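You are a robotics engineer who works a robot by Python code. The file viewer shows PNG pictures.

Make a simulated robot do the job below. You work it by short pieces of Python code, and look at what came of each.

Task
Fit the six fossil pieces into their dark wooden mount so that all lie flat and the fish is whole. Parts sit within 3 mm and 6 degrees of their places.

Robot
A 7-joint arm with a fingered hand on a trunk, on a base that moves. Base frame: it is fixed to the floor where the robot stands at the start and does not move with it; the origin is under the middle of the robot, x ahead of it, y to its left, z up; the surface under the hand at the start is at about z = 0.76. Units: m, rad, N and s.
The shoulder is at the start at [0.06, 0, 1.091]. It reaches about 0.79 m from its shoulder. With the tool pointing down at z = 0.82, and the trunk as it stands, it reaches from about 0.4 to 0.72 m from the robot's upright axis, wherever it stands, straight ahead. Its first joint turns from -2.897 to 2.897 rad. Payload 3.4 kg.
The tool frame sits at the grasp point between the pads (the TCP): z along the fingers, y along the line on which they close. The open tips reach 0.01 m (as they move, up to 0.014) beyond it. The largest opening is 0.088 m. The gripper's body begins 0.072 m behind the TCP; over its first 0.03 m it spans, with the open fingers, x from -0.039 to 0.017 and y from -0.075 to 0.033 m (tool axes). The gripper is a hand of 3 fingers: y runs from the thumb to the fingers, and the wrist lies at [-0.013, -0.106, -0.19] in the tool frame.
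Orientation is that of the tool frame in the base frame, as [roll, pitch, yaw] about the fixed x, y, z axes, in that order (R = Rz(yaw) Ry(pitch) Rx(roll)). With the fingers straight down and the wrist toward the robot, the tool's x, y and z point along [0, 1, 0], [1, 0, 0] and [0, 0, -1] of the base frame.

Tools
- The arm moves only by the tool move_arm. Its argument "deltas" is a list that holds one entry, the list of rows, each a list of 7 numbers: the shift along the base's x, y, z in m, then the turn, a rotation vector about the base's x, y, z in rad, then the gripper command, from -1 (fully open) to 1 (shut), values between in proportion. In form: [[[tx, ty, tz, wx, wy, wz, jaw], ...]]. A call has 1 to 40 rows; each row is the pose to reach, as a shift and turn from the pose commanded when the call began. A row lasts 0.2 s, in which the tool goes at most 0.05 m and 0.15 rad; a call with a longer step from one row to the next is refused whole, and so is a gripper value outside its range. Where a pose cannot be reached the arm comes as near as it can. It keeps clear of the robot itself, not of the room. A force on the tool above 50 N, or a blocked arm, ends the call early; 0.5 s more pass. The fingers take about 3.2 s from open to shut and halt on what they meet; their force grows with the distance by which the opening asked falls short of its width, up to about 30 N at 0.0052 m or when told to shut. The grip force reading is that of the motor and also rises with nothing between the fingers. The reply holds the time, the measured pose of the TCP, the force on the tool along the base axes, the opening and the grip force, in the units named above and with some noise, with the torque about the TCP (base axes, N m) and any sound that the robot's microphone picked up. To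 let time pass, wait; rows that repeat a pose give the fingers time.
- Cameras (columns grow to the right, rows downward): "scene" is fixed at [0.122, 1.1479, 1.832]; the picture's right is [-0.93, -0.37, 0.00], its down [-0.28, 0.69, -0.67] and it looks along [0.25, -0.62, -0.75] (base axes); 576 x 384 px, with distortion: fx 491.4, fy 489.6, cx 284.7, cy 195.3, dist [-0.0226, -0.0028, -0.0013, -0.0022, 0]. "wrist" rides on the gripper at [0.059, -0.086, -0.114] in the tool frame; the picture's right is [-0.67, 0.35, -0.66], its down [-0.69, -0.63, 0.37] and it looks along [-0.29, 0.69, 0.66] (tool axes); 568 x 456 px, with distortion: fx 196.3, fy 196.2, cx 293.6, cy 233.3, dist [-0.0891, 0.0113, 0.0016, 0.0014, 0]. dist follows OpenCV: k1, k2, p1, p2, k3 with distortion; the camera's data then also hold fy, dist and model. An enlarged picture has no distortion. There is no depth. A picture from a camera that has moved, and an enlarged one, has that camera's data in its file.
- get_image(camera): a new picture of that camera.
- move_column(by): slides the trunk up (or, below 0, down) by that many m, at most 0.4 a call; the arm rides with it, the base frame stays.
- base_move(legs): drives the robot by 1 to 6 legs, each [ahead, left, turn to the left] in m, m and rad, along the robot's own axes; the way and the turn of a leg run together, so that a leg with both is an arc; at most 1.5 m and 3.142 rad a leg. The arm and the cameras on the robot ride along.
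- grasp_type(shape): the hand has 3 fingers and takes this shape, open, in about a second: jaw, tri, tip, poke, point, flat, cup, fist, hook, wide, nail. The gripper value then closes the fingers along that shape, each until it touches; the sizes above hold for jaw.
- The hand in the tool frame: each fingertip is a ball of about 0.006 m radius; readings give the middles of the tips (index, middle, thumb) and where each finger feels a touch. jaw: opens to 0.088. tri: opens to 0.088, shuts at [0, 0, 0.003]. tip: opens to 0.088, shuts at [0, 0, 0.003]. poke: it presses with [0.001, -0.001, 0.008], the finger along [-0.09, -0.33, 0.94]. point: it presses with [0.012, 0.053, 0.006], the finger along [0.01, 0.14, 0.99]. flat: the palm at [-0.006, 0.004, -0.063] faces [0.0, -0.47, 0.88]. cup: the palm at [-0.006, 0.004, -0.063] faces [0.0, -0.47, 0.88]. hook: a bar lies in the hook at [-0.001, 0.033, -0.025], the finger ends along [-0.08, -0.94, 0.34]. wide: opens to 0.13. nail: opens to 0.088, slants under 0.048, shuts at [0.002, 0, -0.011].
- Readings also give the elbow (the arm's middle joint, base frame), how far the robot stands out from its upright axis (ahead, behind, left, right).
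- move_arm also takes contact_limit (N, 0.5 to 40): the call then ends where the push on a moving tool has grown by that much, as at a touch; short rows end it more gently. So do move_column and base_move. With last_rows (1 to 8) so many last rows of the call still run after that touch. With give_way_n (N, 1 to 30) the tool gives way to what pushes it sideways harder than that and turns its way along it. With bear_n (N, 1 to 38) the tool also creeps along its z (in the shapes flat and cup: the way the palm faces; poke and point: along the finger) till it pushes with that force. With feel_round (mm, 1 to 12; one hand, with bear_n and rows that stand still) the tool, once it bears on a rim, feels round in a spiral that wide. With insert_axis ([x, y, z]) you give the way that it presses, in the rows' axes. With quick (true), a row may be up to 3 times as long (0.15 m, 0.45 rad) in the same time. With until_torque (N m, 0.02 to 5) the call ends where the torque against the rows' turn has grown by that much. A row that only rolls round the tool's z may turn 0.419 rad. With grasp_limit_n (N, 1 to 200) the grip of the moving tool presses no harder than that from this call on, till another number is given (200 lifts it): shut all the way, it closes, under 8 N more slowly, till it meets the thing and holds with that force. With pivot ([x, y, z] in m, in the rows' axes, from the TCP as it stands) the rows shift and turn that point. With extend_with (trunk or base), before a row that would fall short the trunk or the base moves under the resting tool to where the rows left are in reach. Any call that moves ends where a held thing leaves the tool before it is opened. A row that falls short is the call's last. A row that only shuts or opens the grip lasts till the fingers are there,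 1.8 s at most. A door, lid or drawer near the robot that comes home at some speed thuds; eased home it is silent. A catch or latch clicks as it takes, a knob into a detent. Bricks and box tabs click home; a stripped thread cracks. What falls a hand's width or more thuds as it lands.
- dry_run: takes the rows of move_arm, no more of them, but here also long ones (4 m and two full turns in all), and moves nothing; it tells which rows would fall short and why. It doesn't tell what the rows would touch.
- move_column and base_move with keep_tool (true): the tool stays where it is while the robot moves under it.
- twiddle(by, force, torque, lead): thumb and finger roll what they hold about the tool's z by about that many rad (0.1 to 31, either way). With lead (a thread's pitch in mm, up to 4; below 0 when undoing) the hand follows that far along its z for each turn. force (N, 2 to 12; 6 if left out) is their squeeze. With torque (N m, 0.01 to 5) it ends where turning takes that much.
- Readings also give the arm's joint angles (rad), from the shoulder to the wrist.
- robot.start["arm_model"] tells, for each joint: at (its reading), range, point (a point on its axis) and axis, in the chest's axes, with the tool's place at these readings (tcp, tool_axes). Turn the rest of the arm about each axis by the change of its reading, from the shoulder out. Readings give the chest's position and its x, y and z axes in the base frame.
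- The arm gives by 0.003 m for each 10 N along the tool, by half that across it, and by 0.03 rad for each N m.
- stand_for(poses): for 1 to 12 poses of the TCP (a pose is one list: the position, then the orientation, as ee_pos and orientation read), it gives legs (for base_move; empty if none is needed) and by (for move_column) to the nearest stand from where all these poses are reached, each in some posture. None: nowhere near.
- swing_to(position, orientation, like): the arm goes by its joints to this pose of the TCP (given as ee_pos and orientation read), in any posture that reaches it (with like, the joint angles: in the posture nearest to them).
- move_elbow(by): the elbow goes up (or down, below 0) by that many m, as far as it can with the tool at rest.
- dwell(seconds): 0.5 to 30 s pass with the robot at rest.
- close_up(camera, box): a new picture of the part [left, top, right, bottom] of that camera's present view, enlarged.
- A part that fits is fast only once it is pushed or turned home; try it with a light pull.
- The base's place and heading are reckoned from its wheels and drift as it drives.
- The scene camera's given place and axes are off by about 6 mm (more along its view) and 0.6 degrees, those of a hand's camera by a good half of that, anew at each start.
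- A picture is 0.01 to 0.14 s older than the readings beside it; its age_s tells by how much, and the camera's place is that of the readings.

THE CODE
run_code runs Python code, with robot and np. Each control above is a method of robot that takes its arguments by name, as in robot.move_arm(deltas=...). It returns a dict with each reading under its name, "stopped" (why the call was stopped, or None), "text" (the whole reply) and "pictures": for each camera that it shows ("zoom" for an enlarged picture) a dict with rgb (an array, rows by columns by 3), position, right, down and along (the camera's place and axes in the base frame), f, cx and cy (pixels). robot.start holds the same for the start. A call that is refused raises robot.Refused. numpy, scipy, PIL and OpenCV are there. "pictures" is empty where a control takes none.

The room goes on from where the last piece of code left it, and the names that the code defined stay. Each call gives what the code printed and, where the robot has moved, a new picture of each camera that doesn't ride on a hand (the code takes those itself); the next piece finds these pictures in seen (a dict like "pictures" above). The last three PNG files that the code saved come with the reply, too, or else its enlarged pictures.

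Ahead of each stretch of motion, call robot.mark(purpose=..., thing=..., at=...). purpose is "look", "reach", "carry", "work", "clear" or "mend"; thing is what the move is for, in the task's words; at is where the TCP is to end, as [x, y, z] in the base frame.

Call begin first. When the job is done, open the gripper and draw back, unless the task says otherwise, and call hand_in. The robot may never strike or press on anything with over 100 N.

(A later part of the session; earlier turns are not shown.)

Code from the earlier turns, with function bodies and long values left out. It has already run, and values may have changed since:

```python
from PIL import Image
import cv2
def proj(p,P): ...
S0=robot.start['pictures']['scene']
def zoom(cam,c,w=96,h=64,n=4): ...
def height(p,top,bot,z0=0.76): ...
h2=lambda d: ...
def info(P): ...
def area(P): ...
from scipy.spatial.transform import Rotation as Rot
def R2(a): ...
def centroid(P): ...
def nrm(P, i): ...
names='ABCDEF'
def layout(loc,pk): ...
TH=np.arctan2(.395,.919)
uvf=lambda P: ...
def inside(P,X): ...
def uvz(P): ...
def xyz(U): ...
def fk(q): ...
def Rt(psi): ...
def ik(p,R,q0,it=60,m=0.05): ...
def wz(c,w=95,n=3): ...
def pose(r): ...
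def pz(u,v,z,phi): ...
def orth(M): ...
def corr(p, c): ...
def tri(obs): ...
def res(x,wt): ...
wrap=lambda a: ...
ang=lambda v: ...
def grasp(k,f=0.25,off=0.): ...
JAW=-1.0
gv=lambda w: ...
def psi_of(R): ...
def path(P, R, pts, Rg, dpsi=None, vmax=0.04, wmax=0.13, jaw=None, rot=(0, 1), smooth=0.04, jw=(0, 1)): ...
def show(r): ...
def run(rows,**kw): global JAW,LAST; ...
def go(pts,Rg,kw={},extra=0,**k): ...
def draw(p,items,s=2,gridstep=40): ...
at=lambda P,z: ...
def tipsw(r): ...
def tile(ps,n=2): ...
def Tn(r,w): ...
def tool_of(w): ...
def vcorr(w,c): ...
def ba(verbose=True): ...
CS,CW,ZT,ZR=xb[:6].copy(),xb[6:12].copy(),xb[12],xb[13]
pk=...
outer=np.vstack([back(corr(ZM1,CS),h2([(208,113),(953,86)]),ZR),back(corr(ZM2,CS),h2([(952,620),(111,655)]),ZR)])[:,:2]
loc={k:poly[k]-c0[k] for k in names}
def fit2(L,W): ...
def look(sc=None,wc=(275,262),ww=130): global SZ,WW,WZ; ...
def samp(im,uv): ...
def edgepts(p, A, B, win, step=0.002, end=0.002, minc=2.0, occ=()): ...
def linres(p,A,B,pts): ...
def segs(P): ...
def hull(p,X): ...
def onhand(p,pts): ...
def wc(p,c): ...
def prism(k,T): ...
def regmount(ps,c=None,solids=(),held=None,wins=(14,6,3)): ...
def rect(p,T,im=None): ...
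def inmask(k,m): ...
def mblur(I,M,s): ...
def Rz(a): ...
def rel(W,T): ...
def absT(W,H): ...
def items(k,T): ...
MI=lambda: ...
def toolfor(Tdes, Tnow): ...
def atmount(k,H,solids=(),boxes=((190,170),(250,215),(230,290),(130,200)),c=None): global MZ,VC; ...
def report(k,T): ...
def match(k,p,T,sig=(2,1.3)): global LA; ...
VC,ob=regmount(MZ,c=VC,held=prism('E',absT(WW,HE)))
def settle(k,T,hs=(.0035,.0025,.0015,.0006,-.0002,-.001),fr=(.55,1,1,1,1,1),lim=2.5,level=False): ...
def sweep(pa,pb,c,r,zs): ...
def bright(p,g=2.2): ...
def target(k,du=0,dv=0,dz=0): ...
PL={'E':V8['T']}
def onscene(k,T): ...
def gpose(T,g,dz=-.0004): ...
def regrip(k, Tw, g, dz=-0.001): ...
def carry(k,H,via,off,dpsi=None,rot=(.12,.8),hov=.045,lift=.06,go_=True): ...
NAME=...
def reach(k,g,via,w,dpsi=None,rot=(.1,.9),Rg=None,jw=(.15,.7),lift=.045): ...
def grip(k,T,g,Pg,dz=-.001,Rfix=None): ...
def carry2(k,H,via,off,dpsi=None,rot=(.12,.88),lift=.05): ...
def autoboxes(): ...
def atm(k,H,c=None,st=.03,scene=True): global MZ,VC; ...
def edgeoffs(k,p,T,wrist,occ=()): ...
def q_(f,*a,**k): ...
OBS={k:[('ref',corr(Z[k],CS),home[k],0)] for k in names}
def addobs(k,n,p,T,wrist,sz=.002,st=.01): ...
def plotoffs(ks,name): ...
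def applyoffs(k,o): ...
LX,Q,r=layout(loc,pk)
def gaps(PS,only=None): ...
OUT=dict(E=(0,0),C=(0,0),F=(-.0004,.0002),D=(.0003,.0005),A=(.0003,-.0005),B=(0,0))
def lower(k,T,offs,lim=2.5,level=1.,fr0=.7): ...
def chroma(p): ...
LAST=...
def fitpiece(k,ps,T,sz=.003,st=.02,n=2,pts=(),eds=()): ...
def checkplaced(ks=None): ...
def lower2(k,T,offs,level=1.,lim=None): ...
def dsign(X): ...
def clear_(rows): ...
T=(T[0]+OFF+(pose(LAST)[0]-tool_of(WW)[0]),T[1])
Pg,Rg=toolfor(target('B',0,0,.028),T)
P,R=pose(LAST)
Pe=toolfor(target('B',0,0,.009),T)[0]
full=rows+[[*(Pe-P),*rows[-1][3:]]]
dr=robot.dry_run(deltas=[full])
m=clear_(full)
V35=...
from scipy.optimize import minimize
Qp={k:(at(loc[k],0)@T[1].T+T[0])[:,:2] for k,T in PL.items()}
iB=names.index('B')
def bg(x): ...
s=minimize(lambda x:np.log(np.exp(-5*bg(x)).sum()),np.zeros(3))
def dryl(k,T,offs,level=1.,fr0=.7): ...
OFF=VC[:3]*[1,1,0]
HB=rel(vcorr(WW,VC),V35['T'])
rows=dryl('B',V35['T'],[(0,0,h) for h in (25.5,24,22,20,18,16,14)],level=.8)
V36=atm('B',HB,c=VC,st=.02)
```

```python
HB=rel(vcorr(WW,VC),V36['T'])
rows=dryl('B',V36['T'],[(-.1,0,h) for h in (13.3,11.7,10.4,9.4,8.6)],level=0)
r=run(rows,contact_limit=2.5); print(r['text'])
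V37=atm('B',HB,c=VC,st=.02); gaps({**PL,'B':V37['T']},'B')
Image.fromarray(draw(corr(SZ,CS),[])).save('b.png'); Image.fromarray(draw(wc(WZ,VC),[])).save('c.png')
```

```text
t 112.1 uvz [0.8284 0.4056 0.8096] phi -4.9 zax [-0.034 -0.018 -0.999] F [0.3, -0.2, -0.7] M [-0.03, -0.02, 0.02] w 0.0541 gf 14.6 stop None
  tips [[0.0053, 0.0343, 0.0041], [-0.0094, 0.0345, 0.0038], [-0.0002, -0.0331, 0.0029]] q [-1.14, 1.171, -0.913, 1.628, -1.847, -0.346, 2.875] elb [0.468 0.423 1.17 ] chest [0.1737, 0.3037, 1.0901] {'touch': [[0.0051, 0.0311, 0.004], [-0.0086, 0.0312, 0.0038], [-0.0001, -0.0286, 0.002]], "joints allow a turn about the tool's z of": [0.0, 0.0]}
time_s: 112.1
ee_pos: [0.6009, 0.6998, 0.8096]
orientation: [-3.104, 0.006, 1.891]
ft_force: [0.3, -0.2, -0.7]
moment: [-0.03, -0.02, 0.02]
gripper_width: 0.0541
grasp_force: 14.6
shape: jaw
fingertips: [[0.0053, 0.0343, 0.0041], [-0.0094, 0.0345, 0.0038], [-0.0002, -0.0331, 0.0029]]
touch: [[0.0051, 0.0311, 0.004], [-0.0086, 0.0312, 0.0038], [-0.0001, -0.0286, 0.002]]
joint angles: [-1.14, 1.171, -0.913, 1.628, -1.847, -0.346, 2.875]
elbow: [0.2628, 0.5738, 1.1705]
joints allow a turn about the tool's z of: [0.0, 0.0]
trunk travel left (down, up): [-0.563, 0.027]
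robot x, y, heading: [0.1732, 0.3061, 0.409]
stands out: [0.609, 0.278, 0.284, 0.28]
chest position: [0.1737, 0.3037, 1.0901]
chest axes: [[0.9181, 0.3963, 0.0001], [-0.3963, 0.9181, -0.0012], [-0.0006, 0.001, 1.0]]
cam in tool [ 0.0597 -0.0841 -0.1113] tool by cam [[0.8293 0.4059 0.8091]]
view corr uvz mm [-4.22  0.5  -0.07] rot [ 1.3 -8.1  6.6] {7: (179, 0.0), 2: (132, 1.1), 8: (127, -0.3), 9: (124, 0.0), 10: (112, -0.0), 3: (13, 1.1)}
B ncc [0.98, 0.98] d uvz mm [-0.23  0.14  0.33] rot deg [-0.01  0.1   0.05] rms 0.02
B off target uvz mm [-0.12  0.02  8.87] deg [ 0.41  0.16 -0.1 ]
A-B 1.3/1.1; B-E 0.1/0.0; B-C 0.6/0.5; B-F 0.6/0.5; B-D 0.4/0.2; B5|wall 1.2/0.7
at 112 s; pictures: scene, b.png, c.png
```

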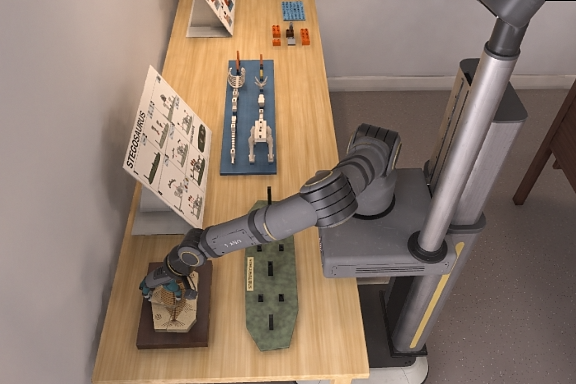

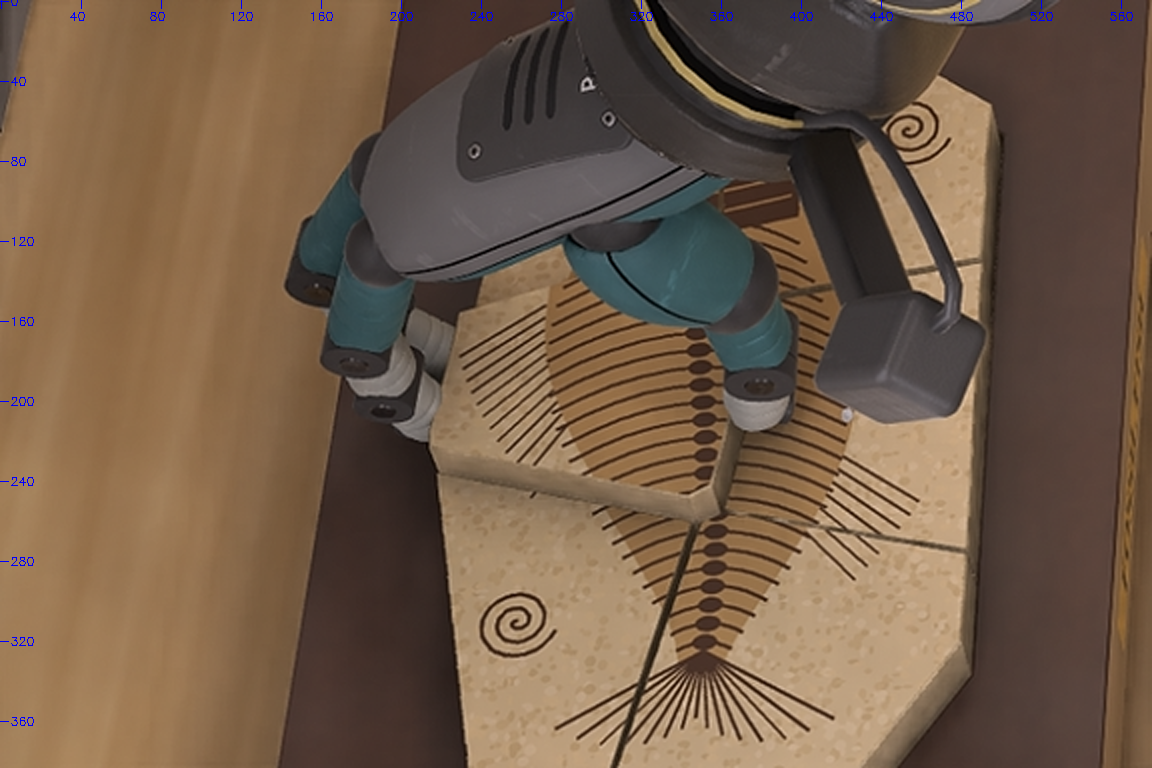

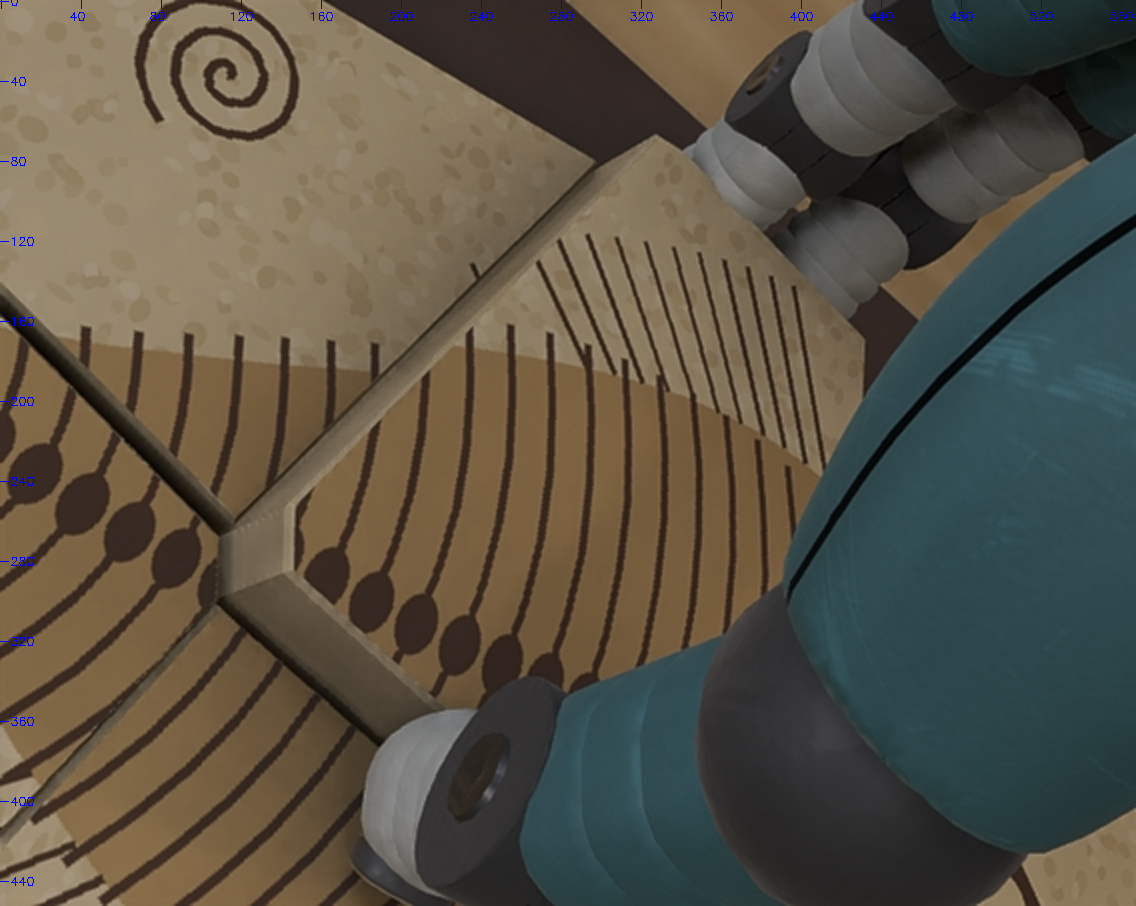

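```python
P,R=pose(LAST); robot.mark(purpose='clear',thing=NAME['B'],at=(P+[0,0,.04]).round(4).tolist())
r=run([[0,0,0,0,0,0,gv(.069)]]); print(r['text'])
V38=look()
Image.fromarray(draw(corr(SZ,CS),[])).save('b.png'); Image.fromarray(draw(wc(WZ,VC),[])).save('c.png')
V38=atm('B',rel(vcorr(WW,VC),target('B')),c=VC,st=.05); gaps({**PL,'B':V38['T']},'B')
```

```text
t 113.2 uvz [0.8283 0.4057 0.8097] phi -4.9 zax [-0.034 -0.018 -0.999] F [-0.3, -0.7, 0.2] M [-0.01, 0.02, 0.01] w 0.071 gf 0.1 stop None
  tips [[0.0049, 0.0406, 0.0037], [-0.0099, 0.0408, 0.0042], [0.0002, -0.0419, 0.0029]] q [-1.14, 1.171, -0.915, 1.627, -1.847, -0.347, 2.875] elb [0.468 0.423 1.17 ] chest [0.1737, 0.3037, 1.0901] {'mean force': [-0.05, 0.1, -0.51], "joints allow a turn about the tool's z of": [0.0, 0.0]}
time_s: 113.2
ee_pos: [0.6008, 0.6998, 0.8097]
orientation: [-3.104, 0.006, 1.891]
ft_force: [-0.3, -0.7, 0.2]
mean force: [-0.05, 0.1, -0.51]
moment: [-0.01, 0.02, 0.01]
gripper_width: 0.071
grasp_force: 0.1
shape: jaw
fingertips: [[0.0049, 0.0406, 0.0037], [-0.0099, 0.0408, 0.0042], [0.0002, -0.0419, 0.0029]]
joint angles: [-1.14, 1.171, -0.915, 1.627, -1.847, -0.347, 2.875]
elbow: [0.2628, 0.5738, 1.1705]
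joints allow a turn about the tool's z of: [0.0, 0.0]
trunk travel left (down, up): [-0.563, 0.027]
robot x, y, heading: [0.1732, 0.3061, 0.409]
stands out: [0.611, 0.278, 0.284, 0.28]
chest position: [0.1737, 0.3037, 1.0901]
chest axes: [[0.9181, 0.3963, 0.0002], [-0.3963, 0.9181, -0.0012], [-0.0006, 0.001, 1.0]]
cam in tool [ 0.0598 -0.0841 -0.1113] tool by cam [[0.8293 0.4061 0.8092]]
cam in tool [ 0.0598 -0.0841 -0.1113] tool by cam [[0.8293 0.4061 0.8092]]
view corr uvz mm [-4.2   0.42 -0.13] rot [ 1.2 -8.2  6.6] {7: (180, -0.0), 2: (132, 1.0), 8: (127, -0.3), 9: (124, 0.0), 10: (112, -0.0), 3: (13, 1.1)}
B ncc [0.98, 0.99] d uvz mm [-0.08  0.43 -0.23] rot deg [-0.03 -0.11 -0.23] rms 0.03
B off target uvz mm [-0.06  0.35 -0.28] deg [-0.03 -0.11 -0.23]
A-B 1.5/1.4; B-E 0.4/0.3; B-C 0.8/0.5; B-F 0.4/0.3; B-D 0.2/-0.1; B5|wall 1.0/0.6
at 113 s; pictures: scene, b.png, c.png
```

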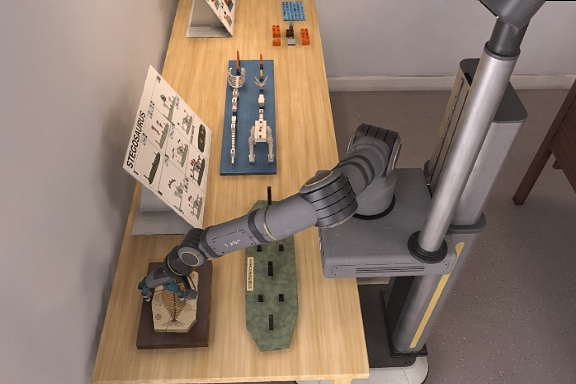

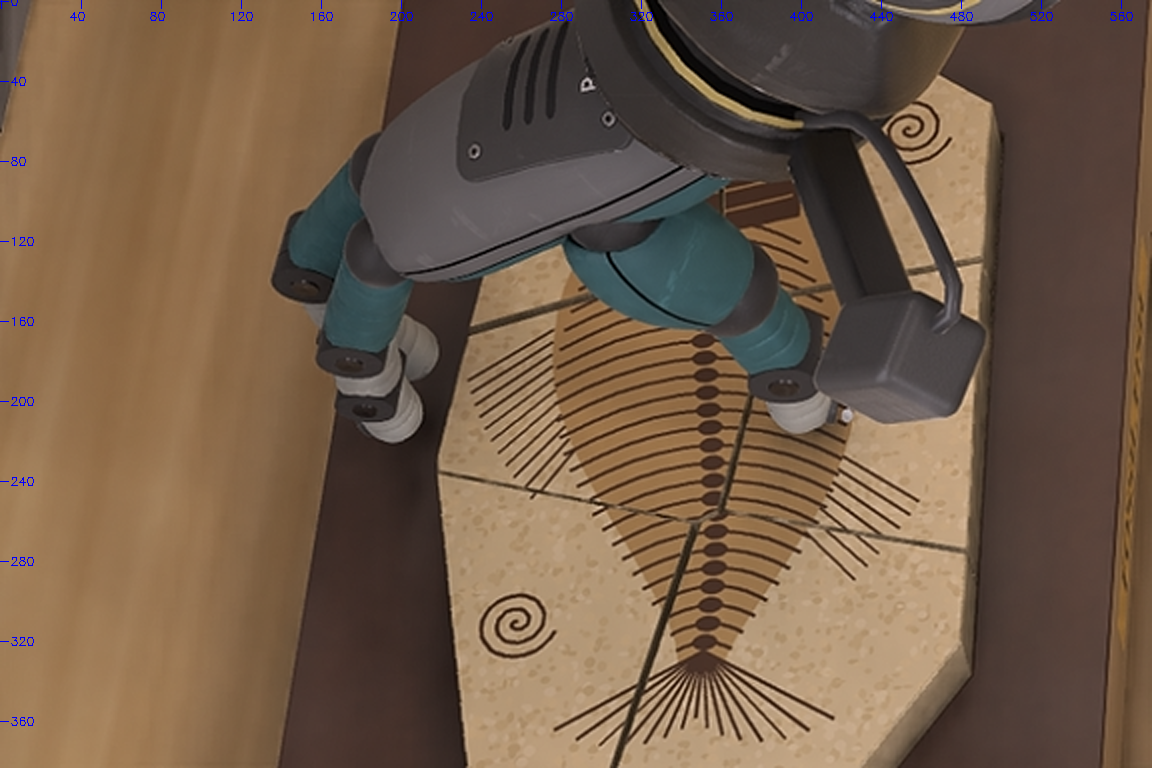

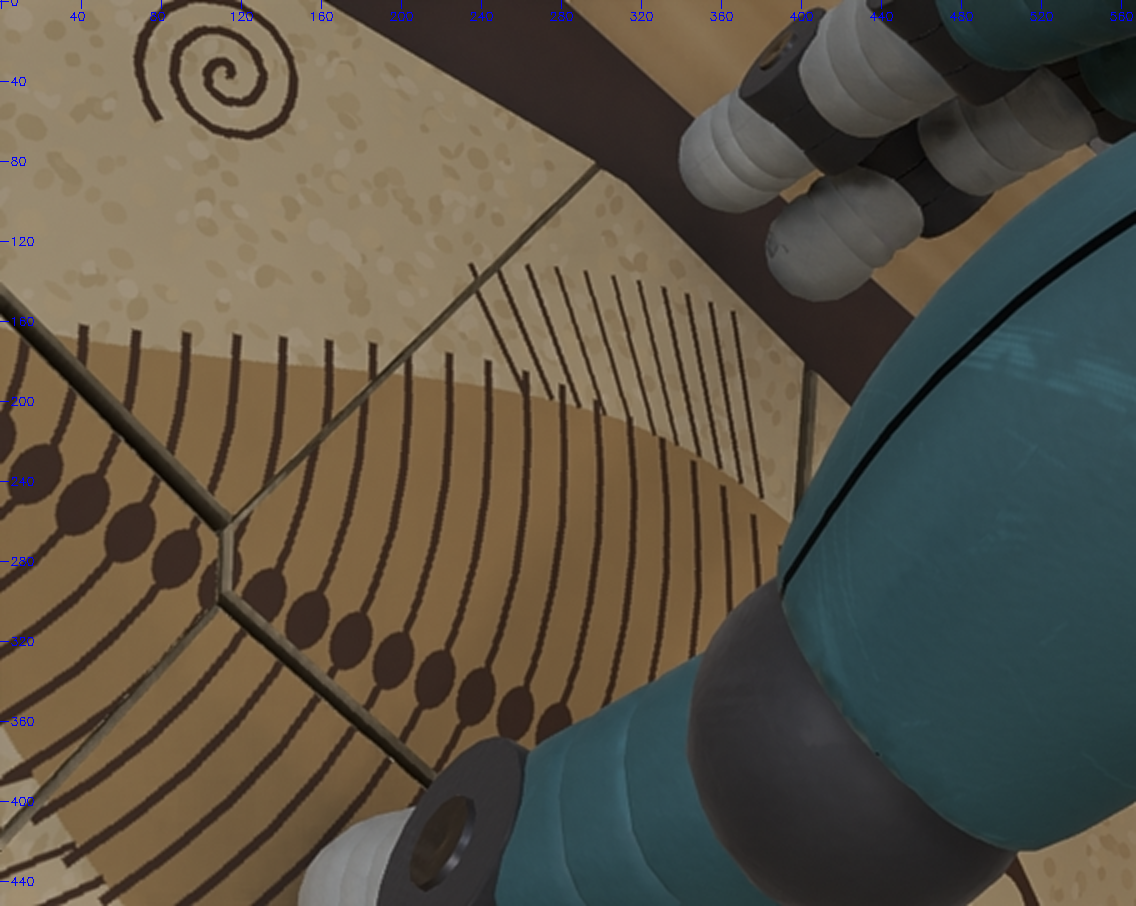

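```python
P,R=pose(LAST); end=xyz([.775,.385,.95])[0]
rows=path(P,R,[P+[0,0,.05],end],R,vmax=.035,smooth=.03,jaw=-1.,jw=(.2,.8))
dr=robot.dry_run(deltas=[rows]); print(dr['text']); m=clear_(rows)
if 'every row' in dr['text'] and m>.03:
    robot.mark(purpose='clear',thing='fossil pieces in their mount',at=end.round(4).tolist()); run(rows)
    PL['B']=V38['T']; V39=look(); MZ=[wz(b,140,2) for b in autoboxes()]
    VC,ob=regmount(MZ,c=VC,solids=[prism(j,T) for j,T in PL.items()])
    LX,Q,r_=layout(loc,pk); OUT={k:(0,0) for k in names}
    SF=corr(zoom('scene',(175,300),108,72,6),CS)
    for k in names:
        u=proj(wc(WW,VC),PL[k][0])[0]; ps=[SF]
        if 0<u[0]<568 and 0<u[1]<456: ps.append(wc(wz((float(np.clip(u[0],56,512)),float(np.clip(u[1],45,411))),110),VC))
        T=fitpiece(k,ps,PL[k],st=.05); report(k,T)
    Image.fromarray(draw(SF,[(at(outer,ZR),(0,255,0),1)])).save('a.png'); Image.fromarray(draw(WW,[])).save('b.png')
    S9=robot.get_image(camera='scene')['pictures']['scene']
    Image.fromarray(cv2.resize((np.abs(S9['rgb'].astype(int)-S0['rgb'].astype(int)).clip(0,80)*3).astype(np.uint8),None,fx=2,fy=2)).save('c.png')
```

```text
every row is in reach
fingertips at the last pose, as now bent (base frame): [[0.597, 0.677, 0.943], [0.602, 0.664, 0.943], [0.521, 0.646, 0.947]]
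clearance wrist,flange,cam,body,finger,piece [0.215 0.181 0.278 0.174 0.166 0.168] [0 0 0 3 5 4]
t 115.2 uvz [0.7739 0.3847 0.95  ] phi -4.9 zax [-0.034 -0.018 -0.999] F [-0.6, -0.2, -0.7] M [0.01, 0.0, 0.01] w 0.0881 gf 0.0 stop None
  tips [[0.0052, 0.0492, 0.0023], [-0.0088, 0.0507, 0.0034], [-0.0002, -0.0499, 0.0013]] q [-1.527, 0.916, -1.358, 1.944, -2.012, -0.583, 2.908] elb [0.381 0.418 1.244] chest [0.1734, 0.3036, 1.0903] {"joints allow a turn about the tool's z of": [0.0, -2.793]}
cam in tool [ 0.0595 -0.0856 -0.1107] tool by cam [[0.7737 0.385  0.9492]]
view corr uvz mm [-1.8   0.24 -0.6 ] rot [-0.8  0.8  5.6] {7: (116, 0.6), 10: (418, -0.1), 8: (389, 0.0), 9: (293, 0.0)}
A ncc [1.0, 0.99] d uvz mm [-0.12  0.36  0.45] rot deg [ 0.1  -0.01  0.09] rms 0.04
A off target uvz mm [ 0.27 -0.06  0.45] deg [ 0.1  -0.01 -0.02]
B ncc [0.98, 0.98] d uvz mm [0.07 0.12 0.29] rot deg [ 0.06  0.45 -0.09] rms 0.07
B off target uvz mm [0.13 0.25 0.  ] deg [0.03 0.34 0.09]
C ncc [0.99, 0.98] d uvz mm [ 0.11 -0.03 -0.01] rot deg [0.24 0.13 0.05] rms 0.09
C off target uvz mm [ 0.25  0.04 -0.01] deg [0.24 0.13 0.39]
D ncc [0.99, 0.98] d uvz mm [ 0.19  0.01 -0.22] rot deg [-0.04  0.28 -0.27] rms 0.05
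D off target uvz mm [ 0.61 -0.57 -0.22] deg [-0.04  0.28  0.36]
E ncc [1.0, 0.98] d uvz mm [-0.17  0.14  0.37] rot deg [0.28 0.27 0.22] rms 0.08
E off target uvz mm [0.38 0.13 0.37] deg [0.28 0.27 0.28]
F ncc [1.0, 0.97] d uvz mm [ 0.2  -0.1  -0.19] rot deg [ 0.03  0.22 -0.01] rms 0.08
F off target uvz mm [ 0.33 -0.5  -0.19] deg [ 0.03  0.22 -0.16]
at 115 s; pictures: scene, a.png, b.png, c.png
```

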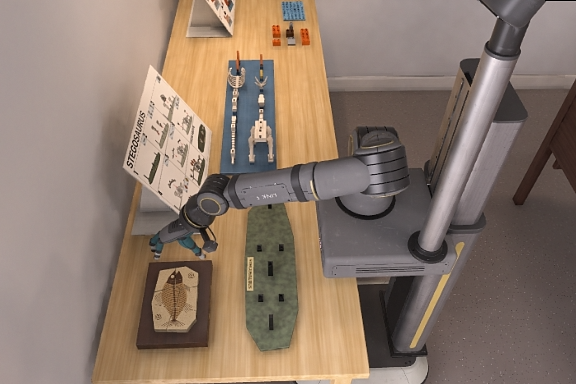

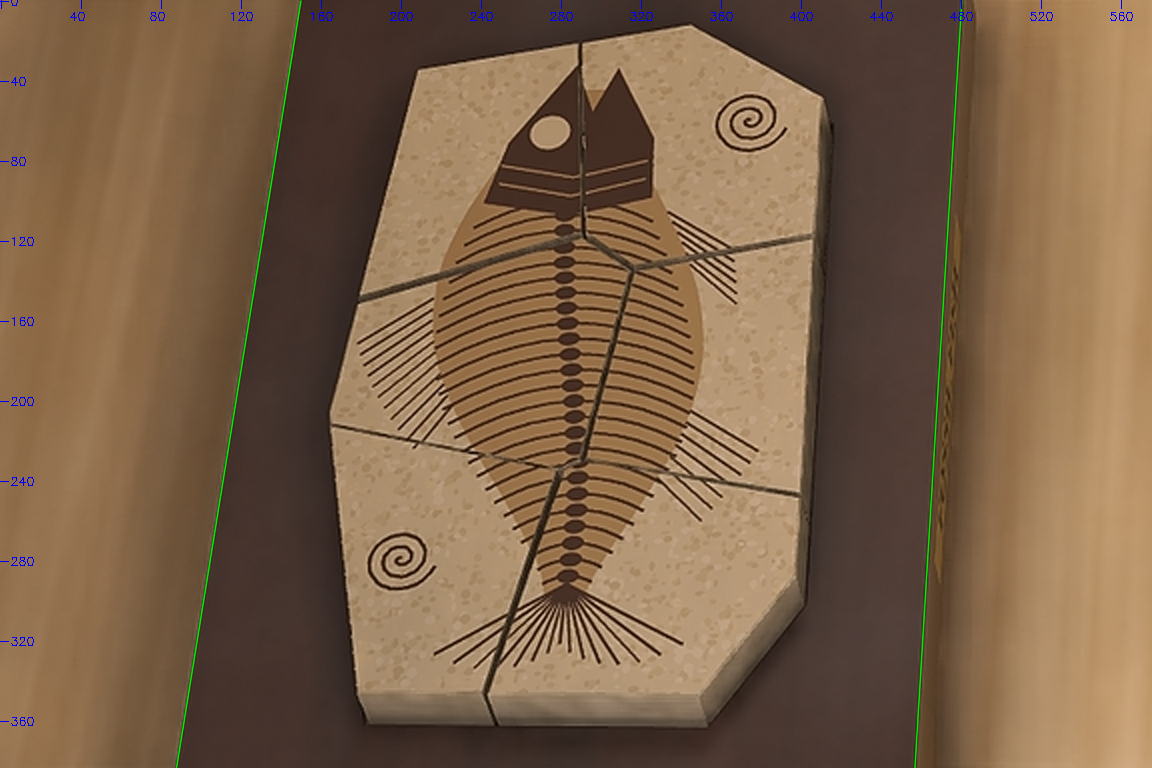

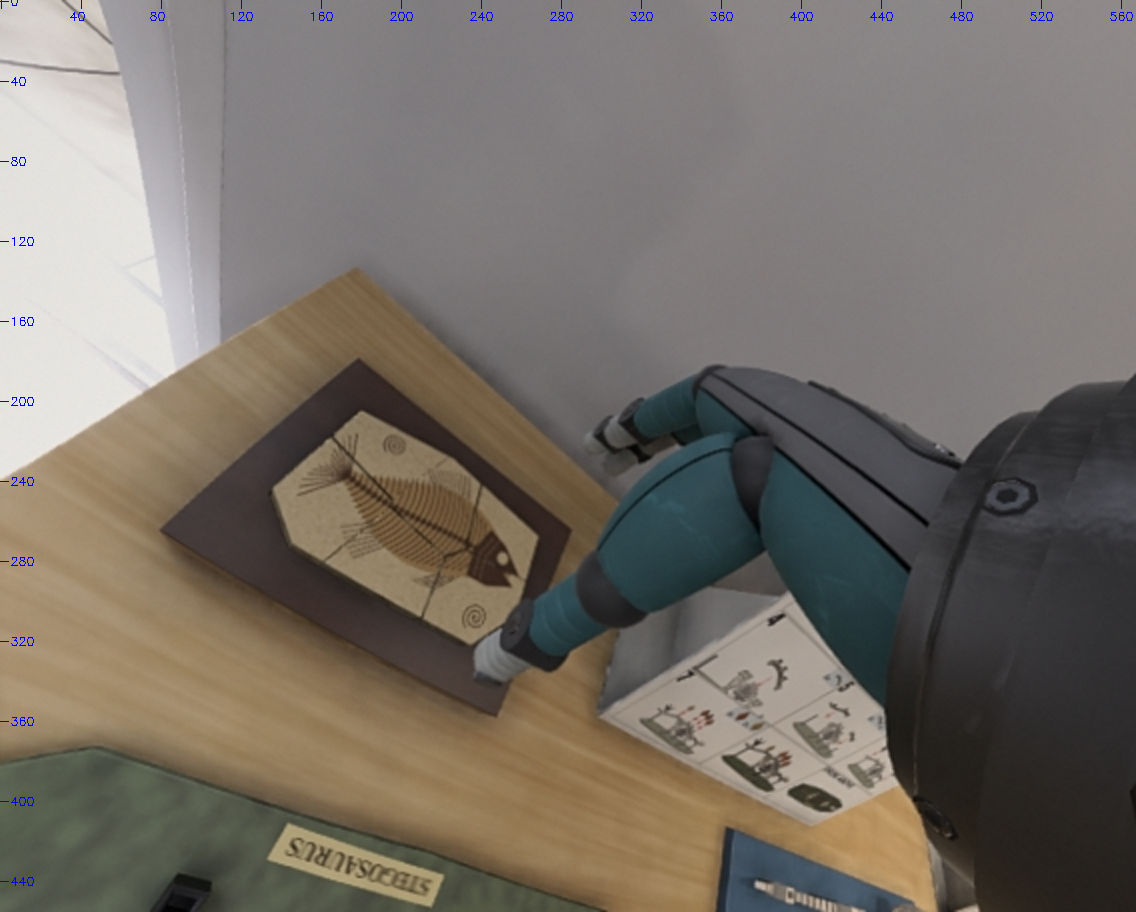

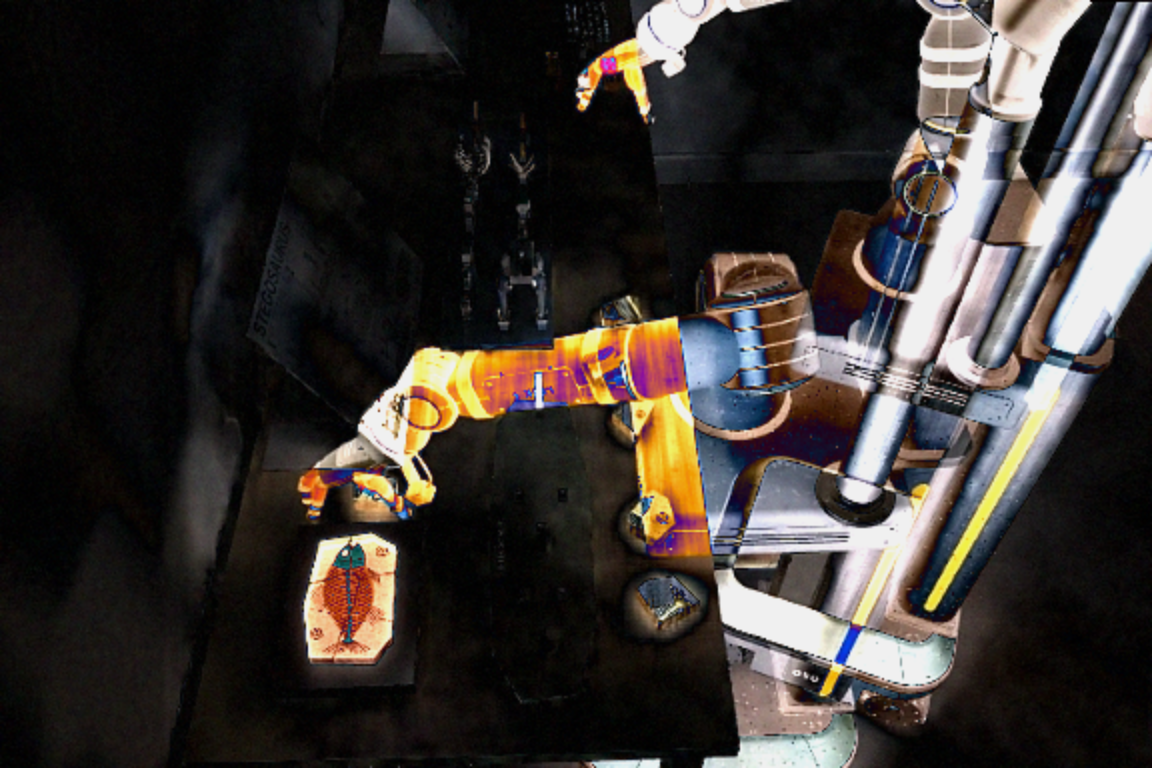

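Request:
hand_in()

```text
Handed in.
```

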